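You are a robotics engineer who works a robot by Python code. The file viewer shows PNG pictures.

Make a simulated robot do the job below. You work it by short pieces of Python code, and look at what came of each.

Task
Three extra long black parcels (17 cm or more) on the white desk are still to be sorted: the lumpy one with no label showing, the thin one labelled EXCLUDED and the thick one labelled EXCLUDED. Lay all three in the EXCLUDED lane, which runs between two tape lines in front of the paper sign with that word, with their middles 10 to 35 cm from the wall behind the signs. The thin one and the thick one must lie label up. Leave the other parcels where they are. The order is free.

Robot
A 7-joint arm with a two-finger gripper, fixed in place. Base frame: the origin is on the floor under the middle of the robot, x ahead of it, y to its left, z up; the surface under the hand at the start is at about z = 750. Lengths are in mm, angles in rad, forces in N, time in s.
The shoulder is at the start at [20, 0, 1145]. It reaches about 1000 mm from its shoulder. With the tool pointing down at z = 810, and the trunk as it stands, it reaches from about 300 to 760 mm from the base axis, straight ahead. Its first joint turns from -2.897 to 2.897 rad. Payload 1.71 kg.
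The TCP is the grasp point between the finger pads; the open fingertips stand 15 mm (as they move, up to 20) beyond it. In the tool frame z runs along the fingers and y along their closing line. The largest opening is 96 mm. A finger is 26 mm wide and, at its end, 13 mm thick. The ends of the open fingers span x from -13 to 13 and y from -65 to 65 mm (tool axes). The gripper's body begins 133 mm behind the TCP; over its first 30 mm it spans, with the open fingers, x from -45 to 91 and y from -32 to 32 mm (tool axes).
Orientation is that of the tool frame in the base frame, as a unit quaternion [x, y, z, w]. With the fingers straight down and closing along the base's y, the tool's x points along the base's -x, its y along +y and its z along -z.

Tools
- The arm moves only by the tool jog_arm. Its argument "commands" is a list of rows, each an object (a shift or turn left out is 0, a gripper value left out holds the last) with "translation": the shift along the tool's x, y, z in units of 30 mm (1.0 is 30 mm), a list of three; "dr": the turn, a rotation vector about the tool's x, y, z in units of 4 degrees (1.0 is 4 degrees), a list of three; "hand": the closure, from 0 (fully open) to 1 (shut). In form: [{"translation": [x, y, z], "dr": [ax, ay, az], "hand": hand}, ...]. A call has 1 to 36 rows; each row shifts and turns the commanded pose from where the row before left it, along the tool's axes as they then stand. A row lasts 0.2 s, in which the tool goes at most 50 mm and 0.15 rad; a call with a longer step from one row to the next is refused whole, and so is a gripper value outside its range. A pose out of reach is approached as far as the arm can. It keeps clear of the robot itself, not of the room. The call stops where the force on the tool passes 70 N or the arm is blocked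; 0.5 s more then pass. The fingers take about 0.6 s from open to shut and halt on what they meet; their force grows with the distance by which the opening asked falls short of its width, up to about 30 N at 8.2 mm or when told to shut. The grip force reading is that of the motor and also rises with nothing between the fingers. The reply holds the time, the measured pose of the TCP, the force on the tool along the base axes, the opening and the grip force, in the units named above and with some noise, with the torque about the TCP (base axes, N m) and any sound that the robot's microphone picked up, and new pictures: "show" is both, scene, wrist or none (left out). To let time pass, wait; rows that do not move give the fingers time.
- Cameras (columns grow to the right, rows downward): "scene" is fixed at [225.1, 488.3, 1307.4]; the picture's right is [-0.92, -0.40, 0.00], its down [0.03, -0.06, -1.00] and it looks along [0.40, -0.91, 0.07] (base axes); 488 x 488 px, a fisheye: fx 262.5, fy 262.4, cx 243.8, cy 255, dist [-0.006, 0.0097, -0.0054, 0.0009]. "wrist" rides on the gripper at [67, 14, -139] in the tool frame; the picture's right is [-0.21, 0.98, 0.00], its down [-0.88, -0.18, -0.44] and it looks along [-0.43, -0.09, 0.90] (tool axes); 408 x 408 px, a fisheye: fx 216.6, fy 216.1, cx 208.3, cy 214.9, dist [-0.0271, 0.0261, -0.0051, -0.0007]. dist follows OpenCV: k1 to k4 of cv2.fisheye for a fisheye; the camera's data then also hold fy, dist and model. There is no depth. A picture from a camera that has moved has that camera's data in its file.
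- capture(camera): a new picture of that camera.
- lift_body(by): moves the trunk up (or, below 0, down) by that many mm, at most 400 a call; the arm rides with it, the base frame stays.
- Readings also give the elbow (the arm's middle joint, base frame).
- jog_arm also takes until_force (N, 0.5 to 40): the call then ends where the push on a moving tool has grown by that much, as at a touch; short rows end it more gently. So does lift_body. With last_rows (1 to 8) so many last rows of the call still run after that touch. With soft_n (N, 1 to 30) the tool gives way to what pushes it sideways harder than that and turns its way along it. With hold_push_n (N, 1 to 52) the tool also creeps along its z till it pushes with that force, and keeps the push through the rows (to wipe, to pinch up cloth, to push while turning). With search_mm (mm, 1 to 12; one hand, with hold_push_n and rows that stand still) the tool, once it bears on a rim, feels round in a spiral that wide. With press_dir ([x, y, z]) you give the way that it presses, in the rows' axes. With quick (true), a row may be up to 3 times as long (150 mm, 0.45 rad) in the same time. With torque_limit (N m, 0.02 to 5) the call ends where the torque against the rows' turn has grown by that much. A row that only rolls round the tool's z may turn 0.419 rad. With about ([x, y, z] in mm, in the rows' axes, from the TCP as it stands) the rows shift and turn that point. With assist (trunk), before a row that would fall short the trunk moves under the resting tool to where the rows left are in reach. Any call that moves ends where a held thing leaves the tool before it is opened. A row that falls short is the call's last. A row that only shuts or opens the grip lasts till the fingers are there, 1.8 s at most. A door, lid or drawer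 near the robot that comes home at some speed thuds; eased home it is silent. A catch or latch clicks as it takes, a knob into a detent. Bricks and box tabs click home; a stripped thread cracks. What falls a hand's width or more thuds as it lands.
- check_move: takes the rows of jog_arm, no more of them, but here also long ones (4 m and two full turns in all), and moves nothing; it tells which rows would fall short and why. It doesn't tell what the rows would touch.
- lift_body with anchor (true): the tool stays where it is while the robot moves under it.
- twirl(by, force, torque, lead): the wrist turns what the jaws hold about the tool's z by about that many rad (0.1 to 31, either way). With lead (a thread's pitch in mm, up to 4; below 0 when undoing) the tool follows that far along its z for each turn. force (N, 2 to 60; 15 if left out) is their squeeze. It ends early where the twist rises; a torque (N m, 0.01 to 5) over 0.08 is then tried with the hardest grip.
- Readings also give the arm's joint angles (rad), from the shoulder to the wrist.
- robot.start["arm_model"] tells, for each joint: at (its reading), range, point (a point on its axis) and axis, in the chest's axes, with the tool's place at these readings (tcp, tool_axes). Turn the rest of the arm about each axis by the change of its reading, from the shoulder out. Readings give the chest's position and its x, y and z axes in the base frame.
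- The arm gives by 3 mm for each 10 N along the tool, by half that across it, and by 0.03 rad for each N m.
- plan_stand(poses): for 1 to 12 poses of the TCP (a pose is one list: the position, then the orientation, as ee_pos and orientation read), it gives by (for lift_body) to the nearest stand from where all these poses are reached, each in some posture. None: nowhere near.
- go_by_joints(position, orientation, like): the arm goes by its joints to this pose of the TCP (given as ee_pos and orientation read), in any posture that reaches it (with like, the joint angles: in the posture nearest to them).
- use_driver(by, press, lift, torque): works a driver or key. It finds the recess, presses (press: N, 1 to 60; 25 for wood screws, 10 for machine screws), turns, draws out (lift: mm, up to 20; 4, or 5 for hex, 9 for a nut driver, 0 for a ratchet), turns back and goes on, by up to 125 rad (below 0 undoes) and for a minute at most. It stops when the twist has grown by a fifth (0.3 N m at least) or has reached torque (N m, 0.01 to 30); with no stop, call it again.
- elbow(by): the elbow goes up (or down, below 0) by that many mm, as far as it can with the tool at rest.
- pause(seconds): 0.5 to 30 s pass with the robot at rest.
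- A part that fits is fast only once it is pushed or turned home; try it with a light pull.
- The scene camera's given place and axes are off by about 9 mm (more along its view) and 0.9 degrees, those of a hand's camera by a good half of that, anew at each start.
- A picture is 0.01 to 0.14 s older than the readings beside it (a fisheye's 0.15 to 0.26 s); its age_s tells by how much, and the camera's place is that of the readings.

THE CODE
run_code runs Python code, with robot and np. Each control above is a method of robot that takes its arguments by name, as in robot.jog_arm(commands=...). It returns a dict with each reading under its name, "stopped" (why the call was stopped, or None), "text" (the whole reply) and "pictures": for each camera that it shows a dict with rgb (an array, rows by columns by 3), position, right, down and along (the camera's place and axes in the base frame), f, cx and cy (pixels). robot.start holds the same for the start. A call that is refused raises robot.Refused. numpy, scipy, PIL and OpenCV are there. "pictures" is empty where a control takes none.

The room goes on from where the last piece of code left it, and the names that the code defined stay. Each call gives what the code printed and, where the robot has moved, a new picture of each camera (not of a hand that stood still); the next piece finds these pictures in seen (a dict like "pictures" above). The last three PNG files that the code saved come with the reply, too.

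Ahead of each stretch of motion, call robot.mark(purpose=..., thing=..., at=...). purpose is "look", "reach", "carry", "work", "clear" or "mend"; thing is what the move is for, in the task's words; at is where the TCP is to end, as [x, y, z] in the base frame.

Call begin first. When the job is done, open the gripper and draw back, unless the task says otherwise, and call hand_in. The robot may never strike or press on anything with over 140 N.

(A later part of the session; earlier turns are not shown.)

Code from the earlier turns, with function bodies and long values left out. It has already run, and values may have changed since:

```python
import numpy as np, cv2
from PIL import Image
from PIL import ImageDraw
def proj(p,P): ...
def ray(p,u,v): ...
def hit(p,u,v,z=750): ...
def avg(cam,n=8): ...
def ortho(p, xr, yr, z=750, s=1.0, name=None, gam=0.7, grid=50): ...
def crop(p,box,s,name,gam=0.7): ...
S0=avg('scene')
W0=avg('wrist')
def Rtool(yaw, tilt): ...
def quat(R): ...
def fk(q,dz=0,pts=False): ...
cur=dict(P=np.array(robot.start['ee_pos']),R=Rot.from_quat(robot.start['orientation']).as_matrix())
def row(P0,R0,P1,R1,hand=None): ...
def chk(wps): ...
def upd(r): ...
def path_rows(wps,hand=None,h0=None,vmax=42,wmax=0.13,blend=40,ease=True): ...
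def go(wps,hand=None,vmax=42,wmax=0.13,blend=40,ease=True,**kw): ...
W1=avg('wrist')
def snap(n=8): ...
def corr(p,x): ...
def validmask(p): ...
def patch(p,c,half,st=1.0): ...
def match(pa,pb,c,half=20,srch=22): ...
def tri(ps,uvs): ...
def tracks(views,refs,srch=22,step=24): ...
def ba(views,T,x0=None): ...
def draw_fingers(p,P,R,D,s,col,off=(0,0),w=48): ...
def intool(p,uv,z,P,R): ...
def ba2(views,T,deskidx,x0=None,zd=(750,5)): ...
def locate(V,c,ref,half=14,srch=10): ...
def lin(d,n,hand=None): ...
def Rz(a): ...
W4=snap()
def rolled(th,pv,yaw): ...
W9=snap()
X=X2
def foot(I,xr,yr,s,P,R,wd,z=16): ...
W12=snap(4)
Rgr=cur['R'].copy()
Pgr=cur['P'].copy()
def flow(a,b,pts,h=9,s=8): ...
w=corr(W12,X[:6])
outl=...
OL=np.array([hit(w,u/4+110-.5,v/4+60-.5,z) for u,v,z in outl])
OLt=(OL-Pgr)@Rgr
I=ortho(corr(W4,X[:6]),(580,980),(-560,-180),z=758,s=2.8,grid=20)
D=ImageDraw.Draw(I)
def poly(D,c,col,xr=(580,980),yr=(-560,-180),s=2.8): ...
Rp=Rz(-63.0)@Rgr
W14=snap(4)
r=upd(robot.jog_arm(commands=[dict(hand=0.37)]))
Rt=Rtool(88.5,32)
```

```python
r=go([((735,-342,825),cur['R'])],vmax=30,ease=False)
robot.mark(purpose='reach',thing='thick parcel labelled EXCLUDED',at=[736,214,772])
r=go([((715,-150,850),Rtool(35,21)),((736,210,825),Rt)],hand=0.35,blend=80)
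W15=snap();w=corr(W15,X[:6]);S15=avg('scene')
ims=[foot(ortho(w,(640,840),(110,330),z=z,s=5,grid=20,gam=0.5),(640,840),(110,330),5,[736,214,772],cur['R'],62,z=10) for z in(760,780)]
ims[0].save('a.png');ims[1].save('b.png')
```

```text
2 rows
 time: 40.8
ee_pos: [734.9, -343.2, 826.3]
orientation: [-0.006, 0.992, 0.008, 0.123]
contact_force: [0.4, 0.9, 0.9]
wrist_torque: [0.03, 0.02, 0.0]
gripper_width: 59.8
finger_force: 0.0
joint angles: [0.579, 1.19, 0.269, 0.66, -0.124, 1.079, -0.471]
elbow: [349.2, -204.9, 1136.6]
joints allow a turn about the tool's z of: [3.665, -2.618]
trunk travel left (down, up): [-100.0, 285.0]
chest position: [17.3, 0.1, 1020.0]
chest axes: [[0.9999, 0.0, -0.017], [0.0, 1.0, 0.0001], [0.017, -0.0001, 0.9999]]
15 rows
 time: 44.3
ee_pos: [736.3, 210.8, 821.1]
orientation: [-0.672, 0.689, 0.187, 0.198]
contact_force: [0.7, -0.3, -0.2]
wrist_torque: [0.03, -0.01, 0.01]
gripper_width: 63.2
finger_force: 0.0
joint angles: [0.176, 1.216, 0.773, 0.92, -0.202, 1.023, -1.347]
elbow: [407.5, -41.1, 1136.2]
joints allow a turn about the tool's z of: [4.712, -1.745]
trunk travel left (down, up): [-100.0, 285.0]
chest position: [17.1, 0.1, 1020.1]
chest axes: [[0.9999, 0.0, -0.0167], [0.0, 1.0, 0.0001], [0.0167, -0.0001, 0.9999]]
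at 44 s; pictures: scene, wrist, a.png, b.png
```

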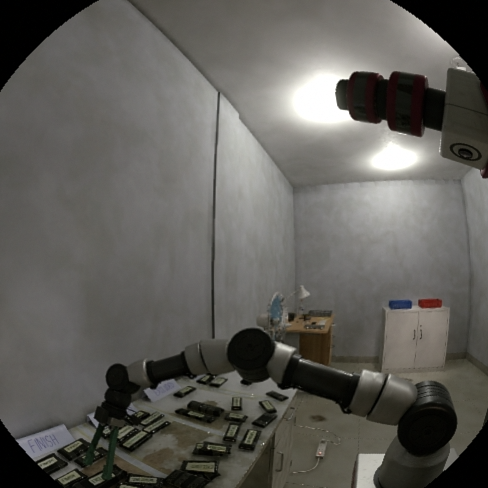

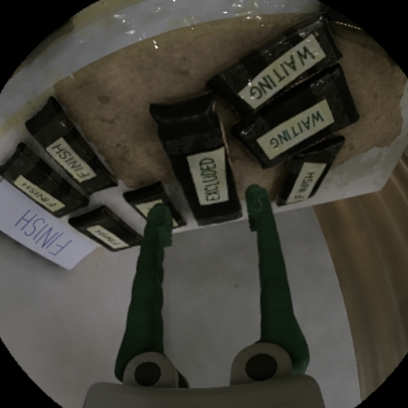

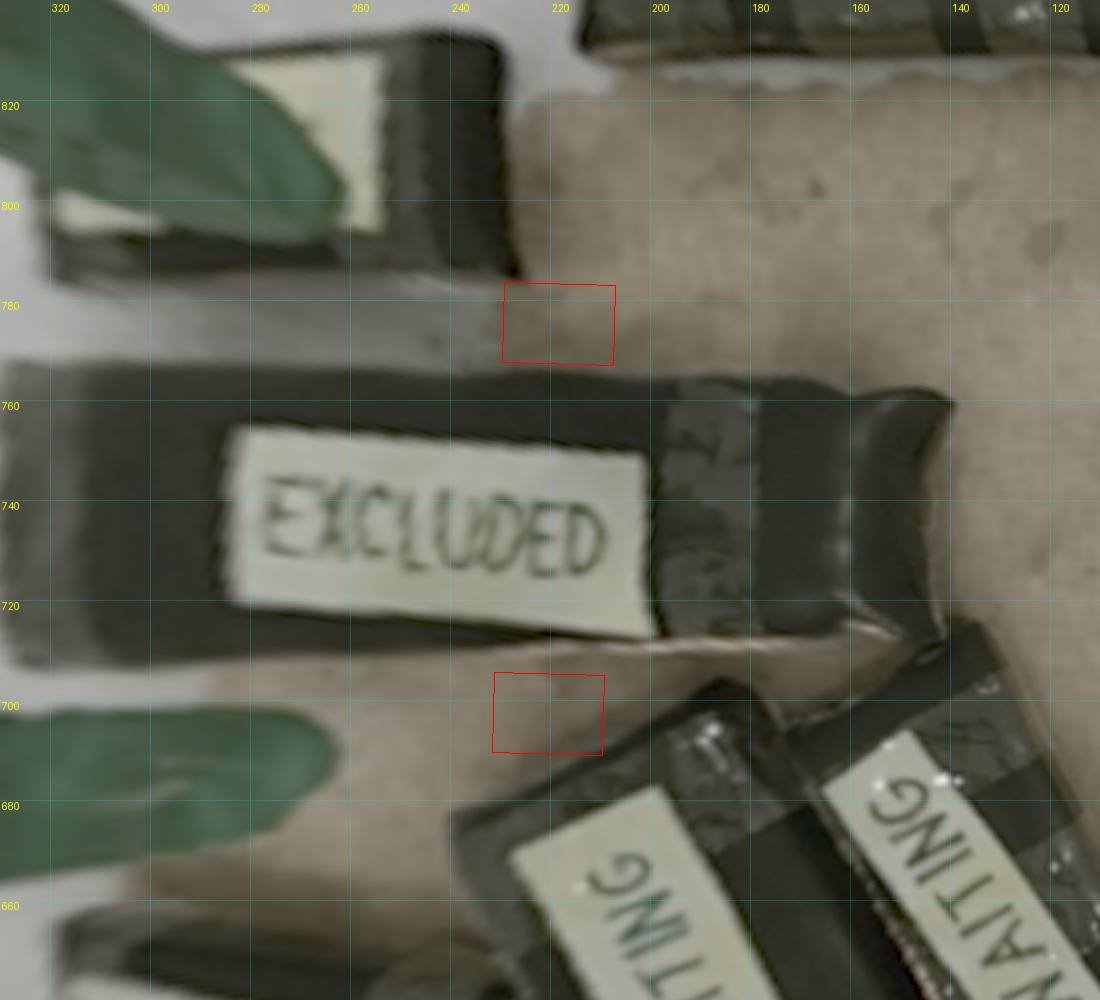

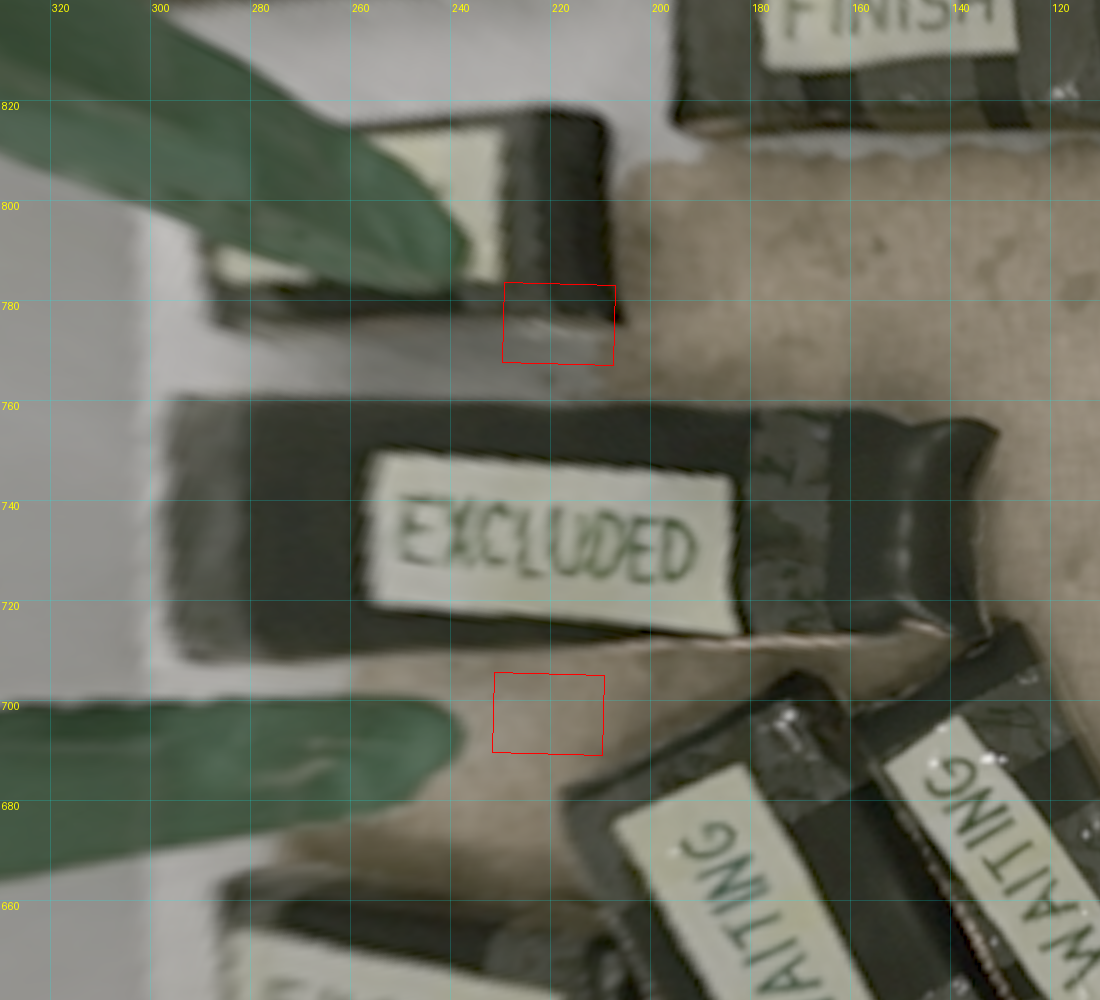

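```python
Rt=Rtool(90,32)
robot.mark(purpose='reach',thing='thick parcel labelled EXCLUDED',at=[735.5,219,773])
r=go([((735.5,219,773),Rt)],hand=0.39,vmax=5,ease=False,until_force=4)
W16=snap(4)
if r['ee_pos'][2]<776:
    r=upd(robot.jog_arm(commands=[dict(hand=0.54)]));print(r['text'])
W17=snap(4)
crop(W16,(110,60,310,300),4,'a.png',0.5);crop(W17,(110,60,310,300),4,'b.png',0.5)
```

```text
10 rows
 time: 46.6
ee_pos: [737.5, 220.2, 772.5]
orientation: [0.682, -0.678, -0.195, -0.193]
contact_force: [0.3, 0.5, -0.7]
wrist_torque: [0.04, -0.02, 0.01]
gripper_width: 58.2
finger_force: 0.0
joint angles: [0.147, 1.307, 0.764, 0.86, -0.211, 1.016, -1.4]
elbow: [413.7, -31.8, 1099.2]
joints allow a turn about the tool's z of: [4.712, -1.745]
trunk travel left (down, up): [-100.0, 285.0]
chest position: [17.4, 0.2, 1020.0]
chest axes: [[0.9999, 0.0, -0.017], [0.0, 1.0, 0.0], [0.017, 0.0, 0.9999]]
time: 47.6
ee_pos: [737.5, 221.2, 773.2]
orientation: [-0.679, 0.681, 0.195, 0.193]
contact_force: [0.2, 0.7, 1.2]
mean force: [-0.07, 0.22, 0.87]
wrist_torque: [0.02, 0.0, 0.01]
gripper_width: 53.7
finger_force: 29.7
joint angles: [0.145, 1.307, 0.763, 0.857, -0.209, 1.016, -1.391]
elbow: [418.0, -30.1, 1098.2]
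joints allow a turn about the tool's z of: [4.712, -1.745]
trunk travel left (down, up): [-100.0, 285.0]
chest position: [17.0, 0.2, 1020.1]
chest axes: [[0.9999, 0.0, -0.0166], [0.0, 1.0, 0.0], [0.0166, 0.0, 0.9999]]
at 48 s; pictures: scene, wrist, a.png, b.png
```

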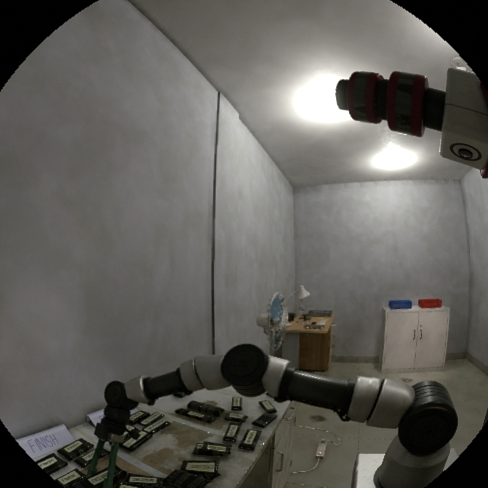

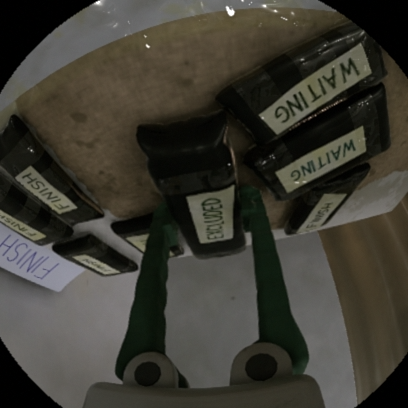

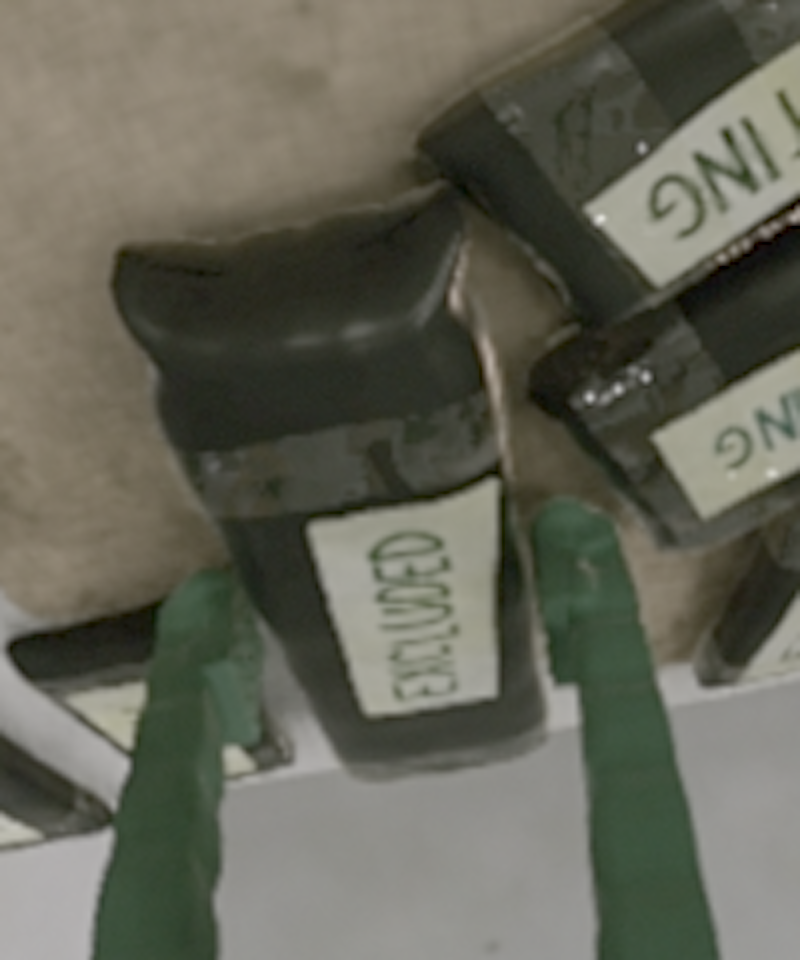

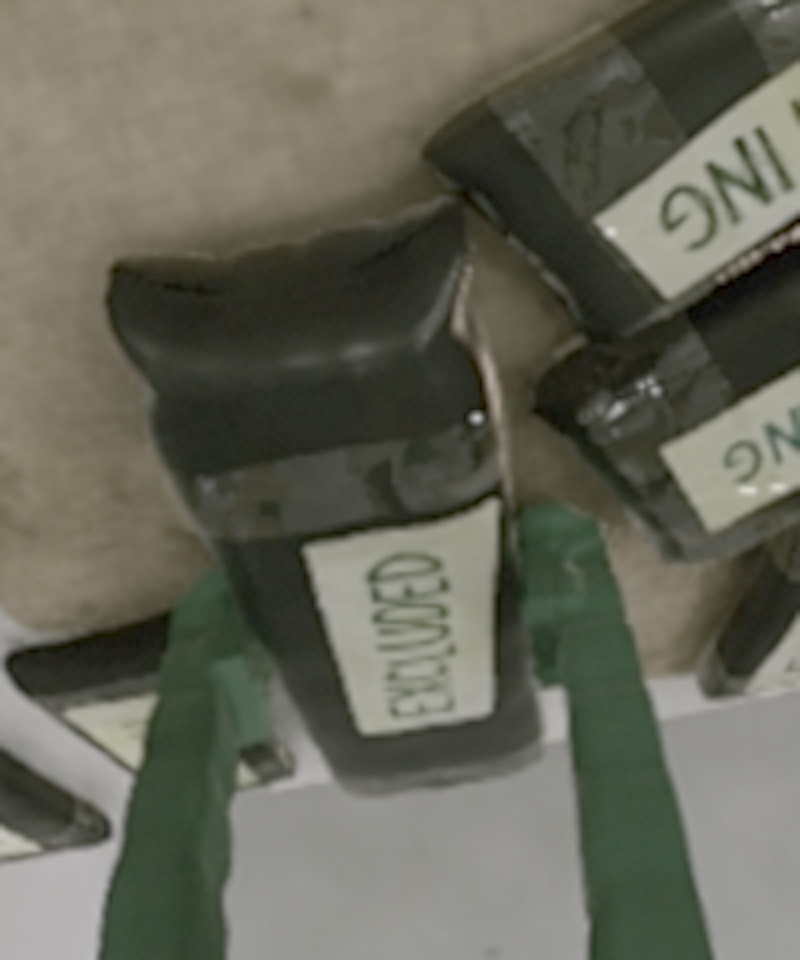

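```python
Rgr=cur['R'].copy();Pgr=cur['P'].copy()
robot.mark(purpose='carry',thing='thick parcel labelled EXCLUDED',at=[768,-420,773])
r=go([(Pgr+[1,0,28],Rgr)],hand=0.50,vmax=20)
W18=snap(4);print(flow(W17,W18,[(142,130),(190,199),(230,188),(203,241)]))
w=corr(W17,X[:6])
outl=[(110,265,764),(462,198,764),(510,470,772),(540,765,775),(345,790,775),(200,520,772)]
OL=np.array([hit(w,u/4+110-.5,v/4+60-.5,z) for u,v,z in outl]);OLt=(OL-Pgr)@Rgr
print(np.round((OL-Pgr)@Rz(90),1))
I=ortho(corr(W14,X[:6]),(580,980),(-560,-180),z=760,s=2.8,grid=20);D=ImageDraw.Draw(I)
for P,yw in[((768,-420,771),0),((772,-420,771),0),((770,-422,771),-2)]:
    Rp=Rz(-90+yw)@Rgr
    print(P,yw,chk([((735,210,830),Rgr),((725,-100,830),Rz(-48)@Rgr),((760,-417,830),Rp),(P,Rp)])[:90])
poly(D,np.array([768,-420,773])+OLt@(Rz(-90)@Rgr).T,(255,0,0));I.save('a.png')
```

```text
3 rows
 time: 48.6
ee_pos: [736.9, 221.3, 801.7]
orientation: [-0.679, 0.68, 0.194, 0.196]
contact_force: [-0.3, 0.6, -0.7]
wrist_torque: [-0.01, 0.03, -0.03]
gripper_width: 53.7
finger_force: 15.6
joint angles: [0.15, 1.264, 0.77, 0.869, -0.201, 1.038, -1.377]
elbow: [413.0, -33.3, 1117.6]
joints allow a turn about the tool's z of: [4.712, -1.745]
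trunk travel left (down, up): [-100.0, 285.0]
chest position: [17.1, 0.1, 1020.0]
chest axes: [[0.9999, 0.0, -0.0168], [0.0, 1.0, 0.0001], [0.0168, -0.0001, 0.9999]]
[(0.0, 0.0, 1.0), (0.0, 0.0, 1.0), (-0.25, 0.0, 0.96), (0.0, 0.0, 1.0)]
[[-84.9 -21.7  -9.2]
 [-81.7  26.1  -9.2]
 [-34.   26.9  -1.2]
 [ 90.2  27.3   1.8]
 [ 82.4 -28.1   1.8]
 [-37.8 -24.9  -1.2]]
(768, -420, 771) 0 every row is in reach
(772, -420, 771) 0 would fall short: row 4 (row 4: the arm is stretched; short by 11.0 mm and 0.0 rad; no cle
(770, -422, 771) -2 every row is in reach
at 49 s; pictures: scene, wrist, a.png
```

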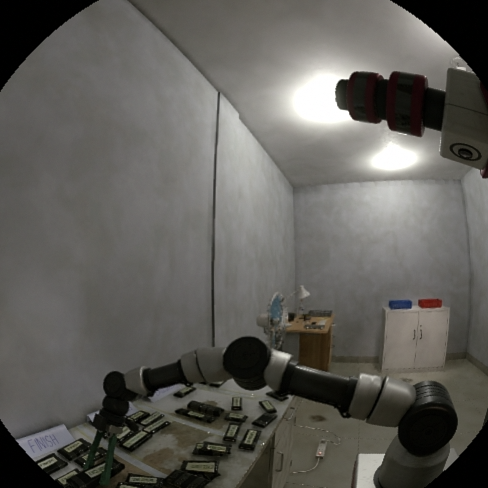

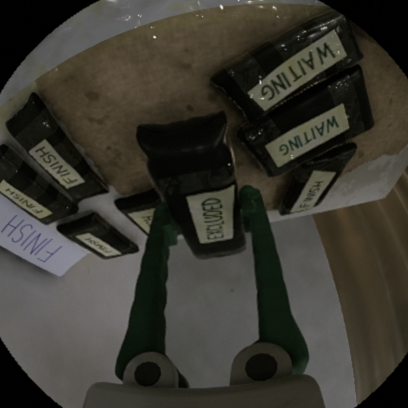

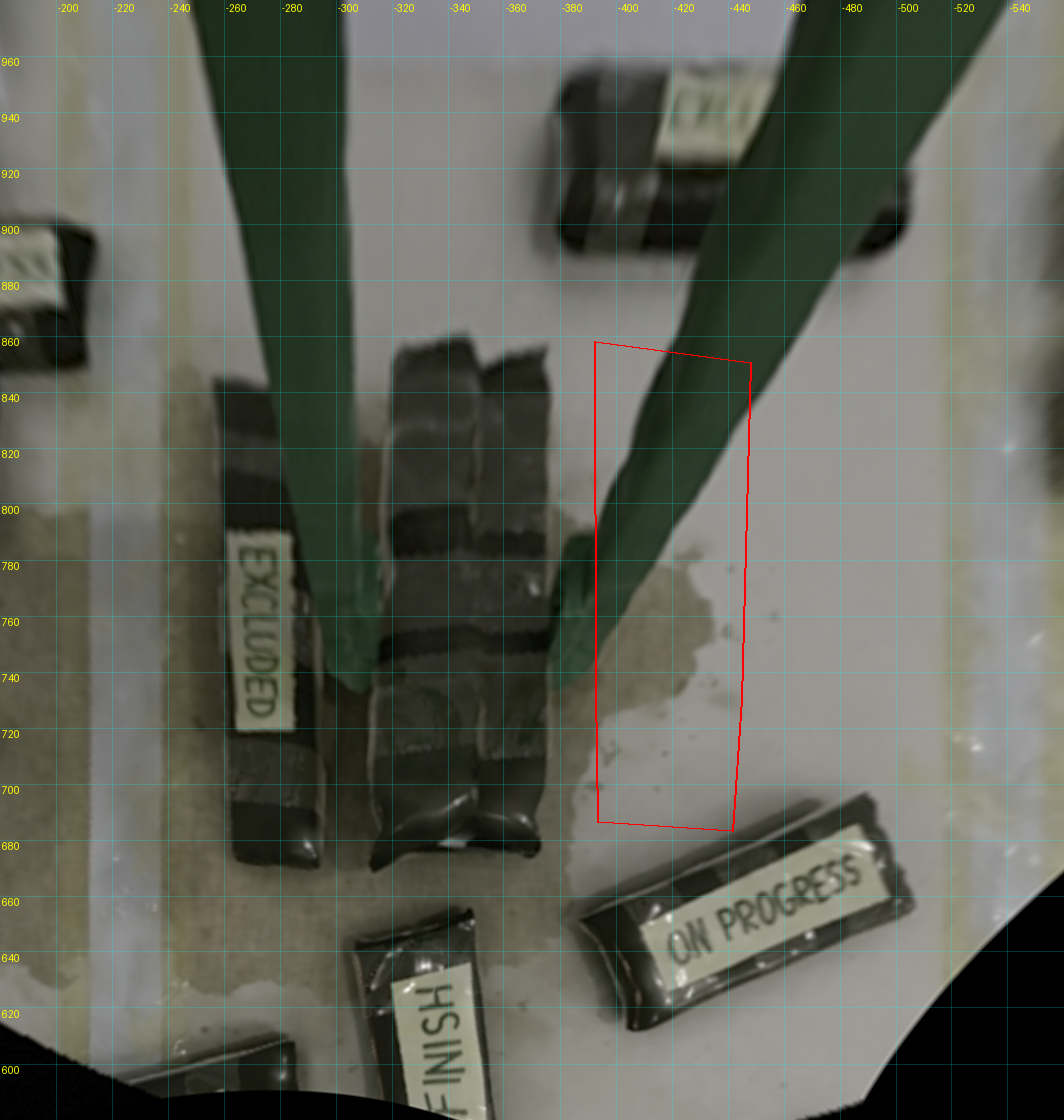

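```python
Rp=Rz(-97)@Rgr
c=chk([((735,210,830),Rgr),((725,-100,830),Rz(-50)@Rgr),((768,-420,830),Rp),((776,-423,770),Rp)]);print(c)
if 'every row' in c:
    robot.mark(purpose='carry',thing='thick parcel labelled EXCLUDED',at=[775,-422,773])
    r=go([((735,208,828),Rgr),((735,-100,830),Rz(-50)@Rgr),((769,-421,830),Rp),((775,-422,784),Rp)],vmax=38,blend=25)
    W19=snap(4);print(flow(W17,W19,[(142,130),(190,199),(230,188),(203,241)]))
    ortho(corr(W19,X[:6]),(580,980),(-560,-180),z=765,s=2.8,grid=20,name='a.png')
```

```text
every row is in reach
21 rows
 time: 53.2
ee_pos: [775.9, -422.3, 782.3]
orientation: [0.058, 0.96, -0.012, 0.272]
contact_force: [0.0, 0.4, -0.6]
wrist_torque: [-0.04, 0.04, 0.01]
gripper_width: 53.7
finger_force: 15.8
joint angles: [0.674, 1.314, 0.302, 0.614, 0.0, 0.728, -0.546]
elbow: [341.6, -241.5, 1087.5]
joints allow a turn about the tool's z of: [3.665, -2.618]
trunk travel left (down, up): [-100.0, 285.0]
chest position: [17.2, 0.2, 1019.8]
chest axes: [[0.9999, 0.0, -0.0168], [0.0, 1.0, -0.0001], [0.0168, 0.0001, 0.9999]]
[(0.0, 0.0, 0.99), (0.0, -0.25, 0.99), (-0.25, 0.0, 0.97), (0.0, 0.0, 1.0)]
at 53 s; pictures: scene, wrist, a.png
```

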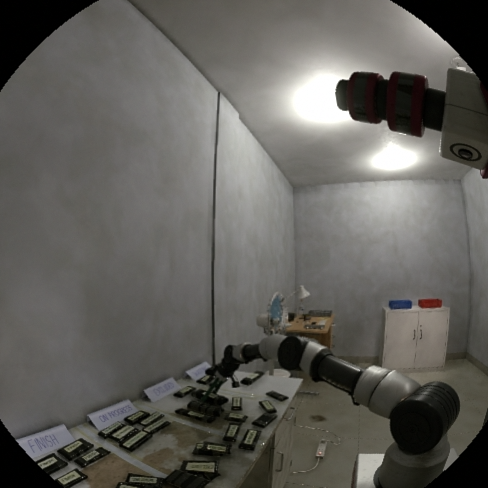

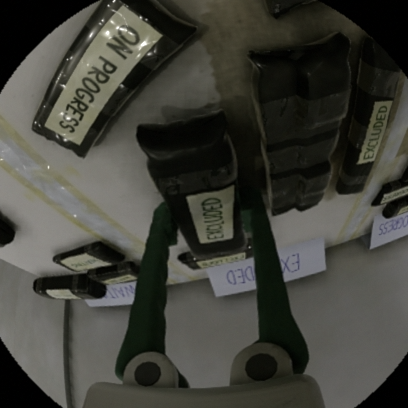

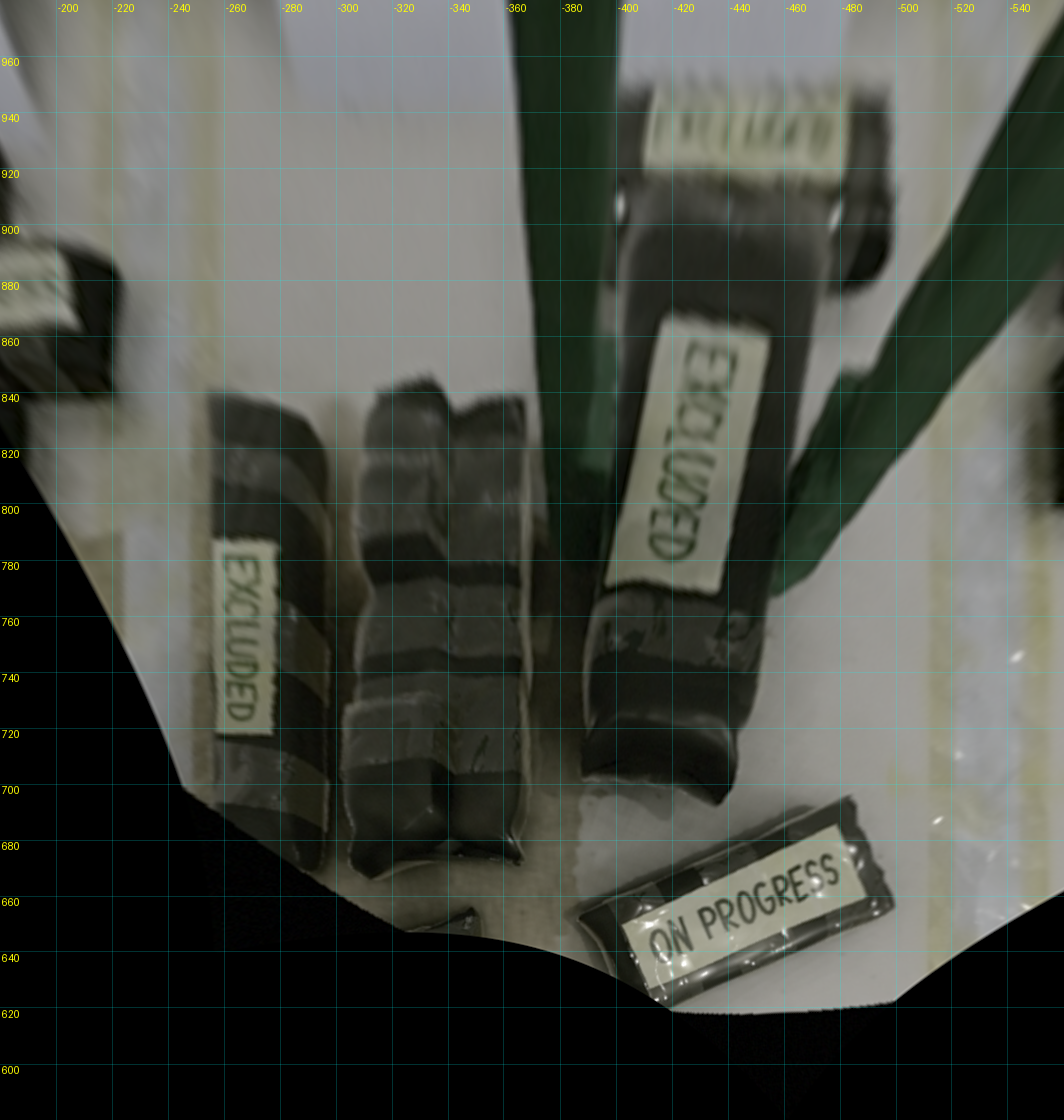

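```python
r=upd(robot.jog_arm(commands=lin([-1,0,-11],5),until_force=2.5));print(r['text'])
if r['ee_pos'][2]<776:
    robot.mark(purpose='clear',thing='thick parcel labelled EXCLUDED',at=[660,-370,920])
    r=upd(robot.jog_arm(commands=[dict(hand=0.355)]));print(r['gripper_width'],r['finger_force'])
    rows=path_rows([(cur['P']+[-28,3.5,55],cur['R']),((670,-375,925),Rtool(-3,12))],vmax=36,blend=20)
    for a in rows[3:]:a['hand']=0.0
    c=robot.check_move(commands=rows)['text'];print(c)
    if 'every row' in c:
        r=upd(robot.jog_arm(commands=rows));print(r['text'])
W20=snap();S20=avg('scene')
ortho(corr(W20,X[:6]),(560,1080),(-620,-160),z=760,s=2.2,name='a.png')
A=np.concatenate([S0['rgb'][355:488,10:310],S20['rgb'][355:488,10:310]],0)
crop(dict(rgb=A),(0,0,300,266),5,'b.png')
```

```text
time: 54.7
ee_pos: [772.9, -422.8, 772.8]
orientation: [0.058, 0.96, -0.013, 0.273]
contact_force: [0.9, -0.1, 1.7]
wrist_torque: [-0.05, -0.03, -0.01]
gripper_width: 53.7
finger_force: 15.7
joint angles: [0.675, 1.328, 0.302, 0.614, 0.002, 0.714, -0.553]
elbow: [339.7, -241.9, 1082.2]
joints allow a turn about the tool's z of: [3.665, -2.618]
trunk travel left (down, up): [-100.0, 285.0]
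chest position: [16.8, 0.3, 1019.8]
chest axes: [[0.9999, 0.0, -0.0164], [0.0, 1.0, -0.0001], [0.0164, 0.0001, 0.9999]]
62.1 0.0
every row is in reach
time: 57.4
ee_pos: [670.2, -375.5, 925.5]
orientation: [0.028, 0.994, -0.003, 0.106]
contact_force: [0.0, 0.0, -0.3]
wrist_torque: [0.0, 0.01, -0.03]
gripper_width: 96.0
finger_force: 0.1
joint angles: [0.654, 0.949, 0.206, 0.857, -0.065, 1.145, -0.473]
elbow: [301.1, -203.9, 1224.4]
joints allow a turn about the tool's z of: [3.665, -2.793]
trunk travel left (down, up): [-100.0, 285.0]
chest position: [17.1, 0.2, 1019.7]
chest axes: [[0.9999, 0.0, -0.0168], [0.0, 1.0, 0.0], [0.0168, 0.0, 0.9999]]
at 57 s; pictures: scene, wrist, a.png, b.png
```

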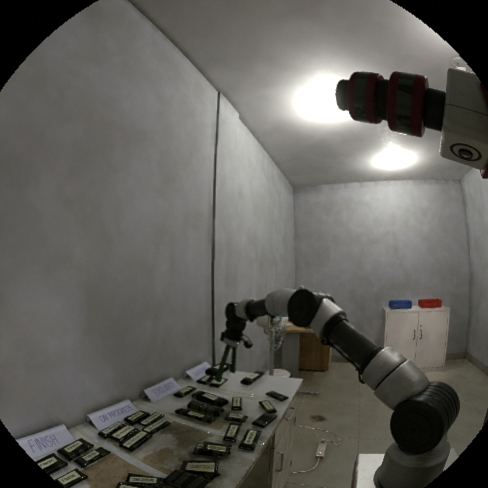

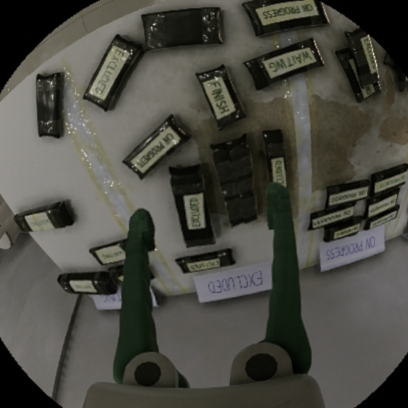

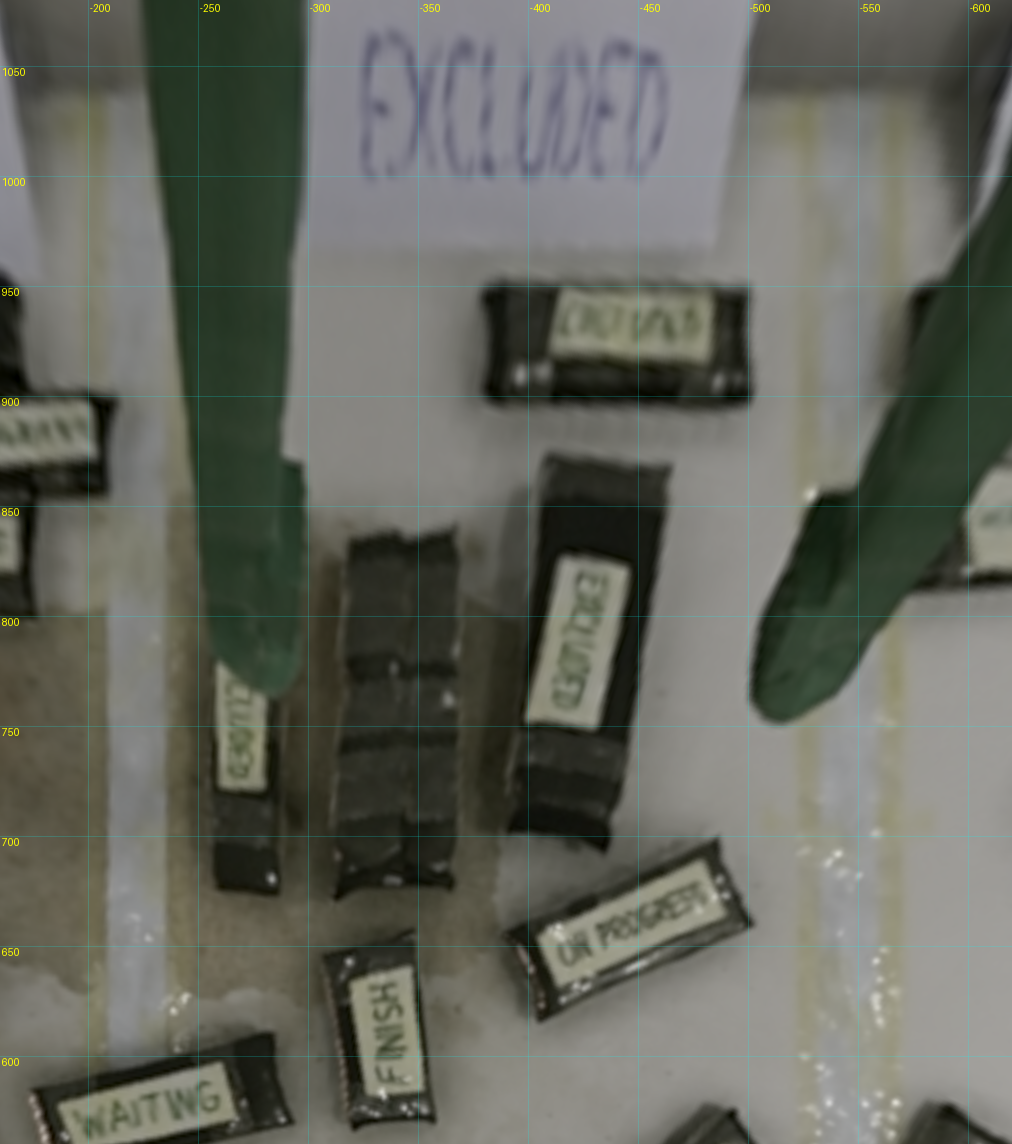

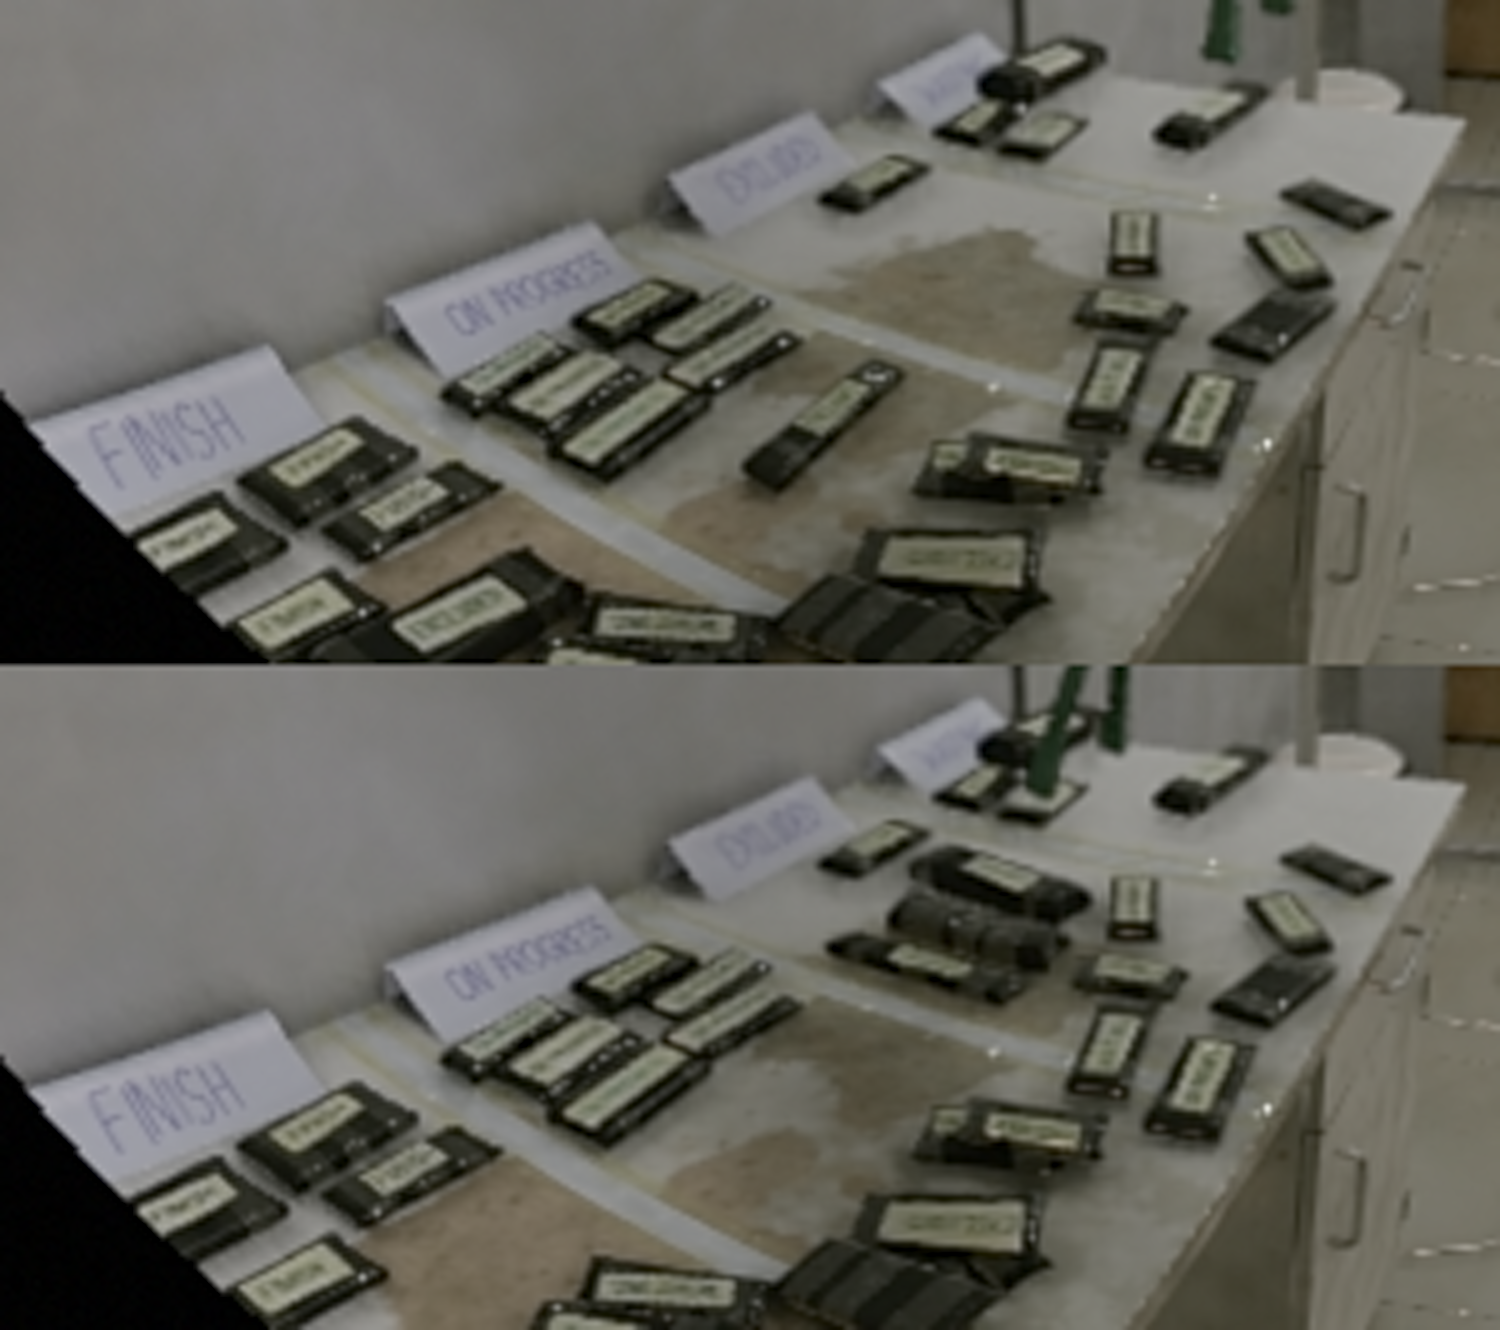

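```python
w0=corr(W0,X[:6]);s0=corr(S0,X[6:12]);s20=corr(S20,X[6:12]);w20=corr(W20,X[:6])
def vline(obs):
    A=[];b=[]
    for p,uv in obs:
        d=ray(p,*(np.array(uv)/3-0.5));n=np.array([-d[1],d[0]]);n/=np.linalg.norm(n);A.append(n);b.append(n@p['position'][:2])
    return np.linalg.lstsq(np.array(A),np.array(b),rcond=None)[0]
print('cable on wall',vline([(s0,(639,1000)),(s0,(638,800)),(w0,(240,1040)),(w0,(200,1145))]))
print('room corner',vline([(corr(W9,X[:6]),(616,900)),(corr(W1,X[:6]),(513,960))]))
ims=[ortho(p,(450,1000),(-300,330),z=765,s=1.2) for p in(s0,s20)]
I=Image.new('RGB',(1512,660))
for i,m in enumerate(ims):I.paste(m,(756*i,0))
I.save('a.png')
ims=[ortho(p,(640,980),(-860,-620),z=782,s=2.5,gam=1.1,grid=0) for p in(w0,w20)]
I=Image.new('RGB',(1200,850))
for i,m in enumerate(ims):I.paste(m,(600*i,0))
I.save('b.png')
```

```text
cable on wall [1052.96174396 -946.32553309]
room corner [1049.57716729  846.65105853]
at 57 s; pictures: a.png, b.png
```

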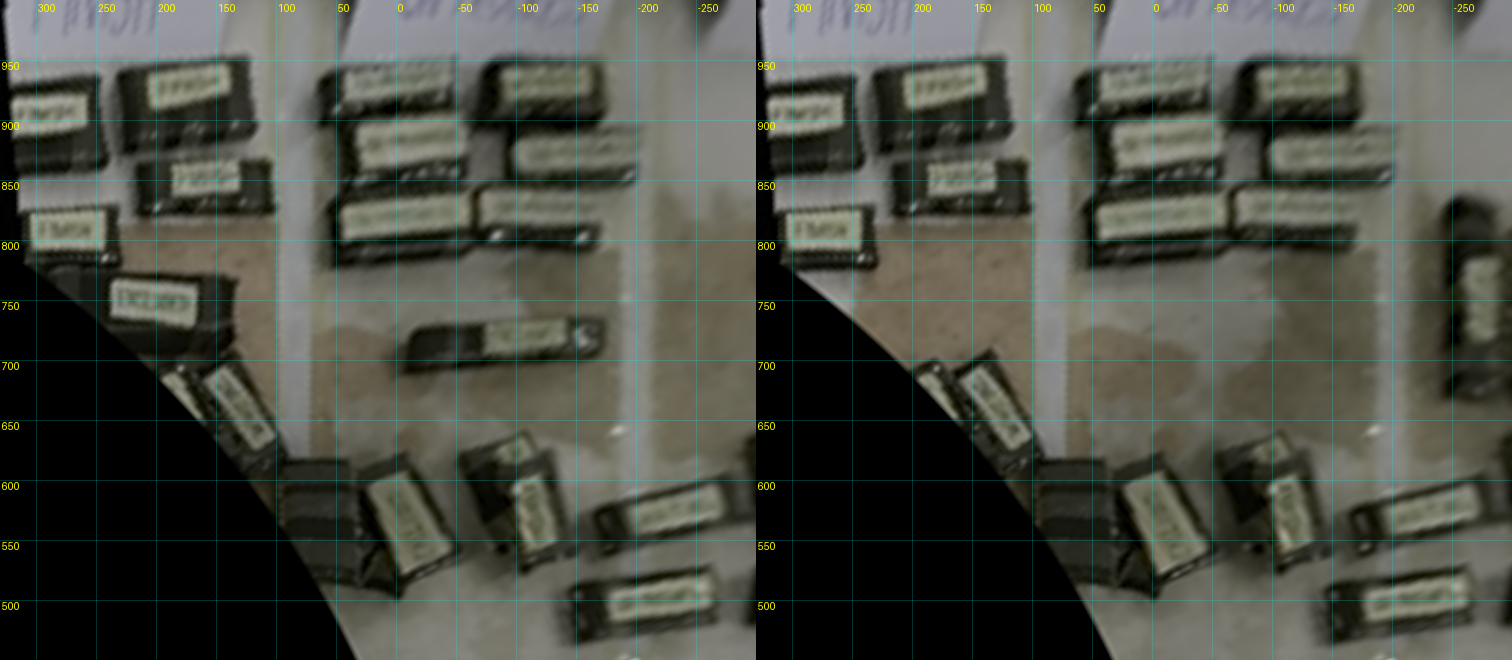

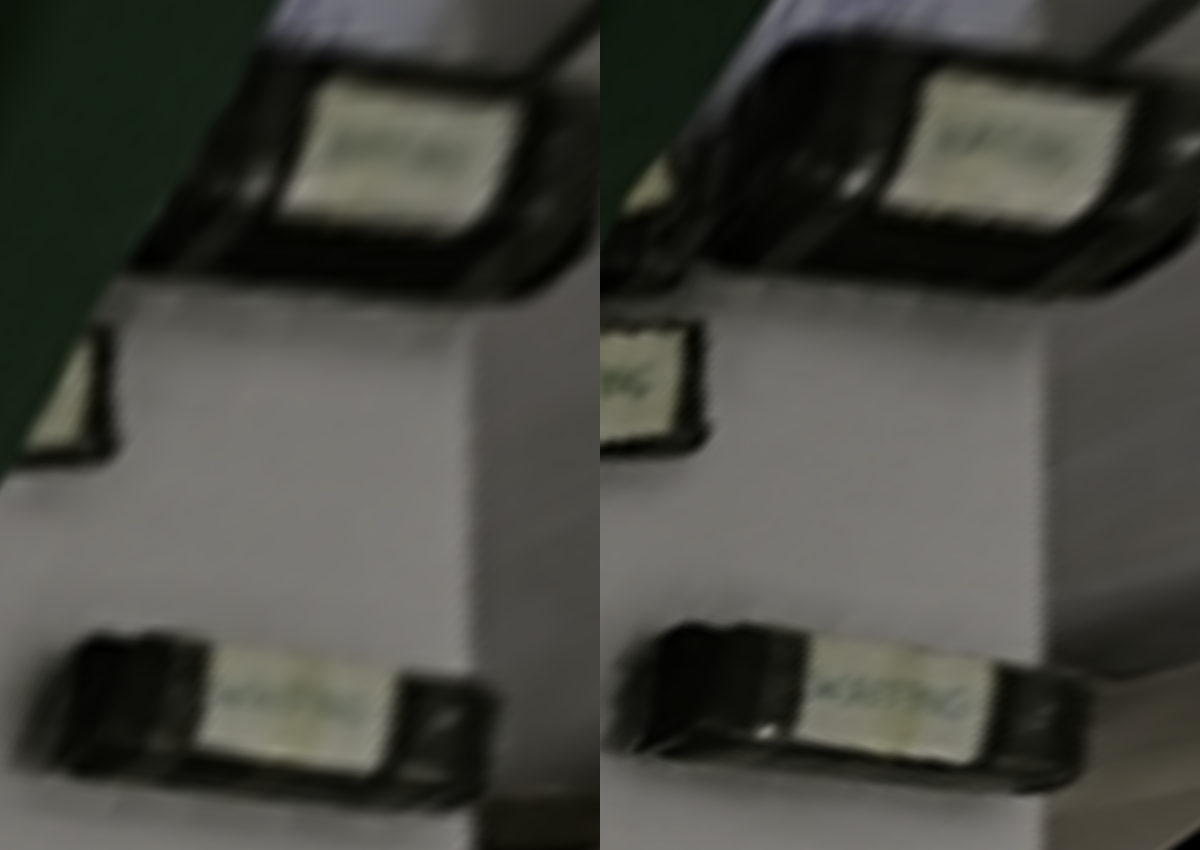

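Request:
hand_in()

```text
Handed in.
```

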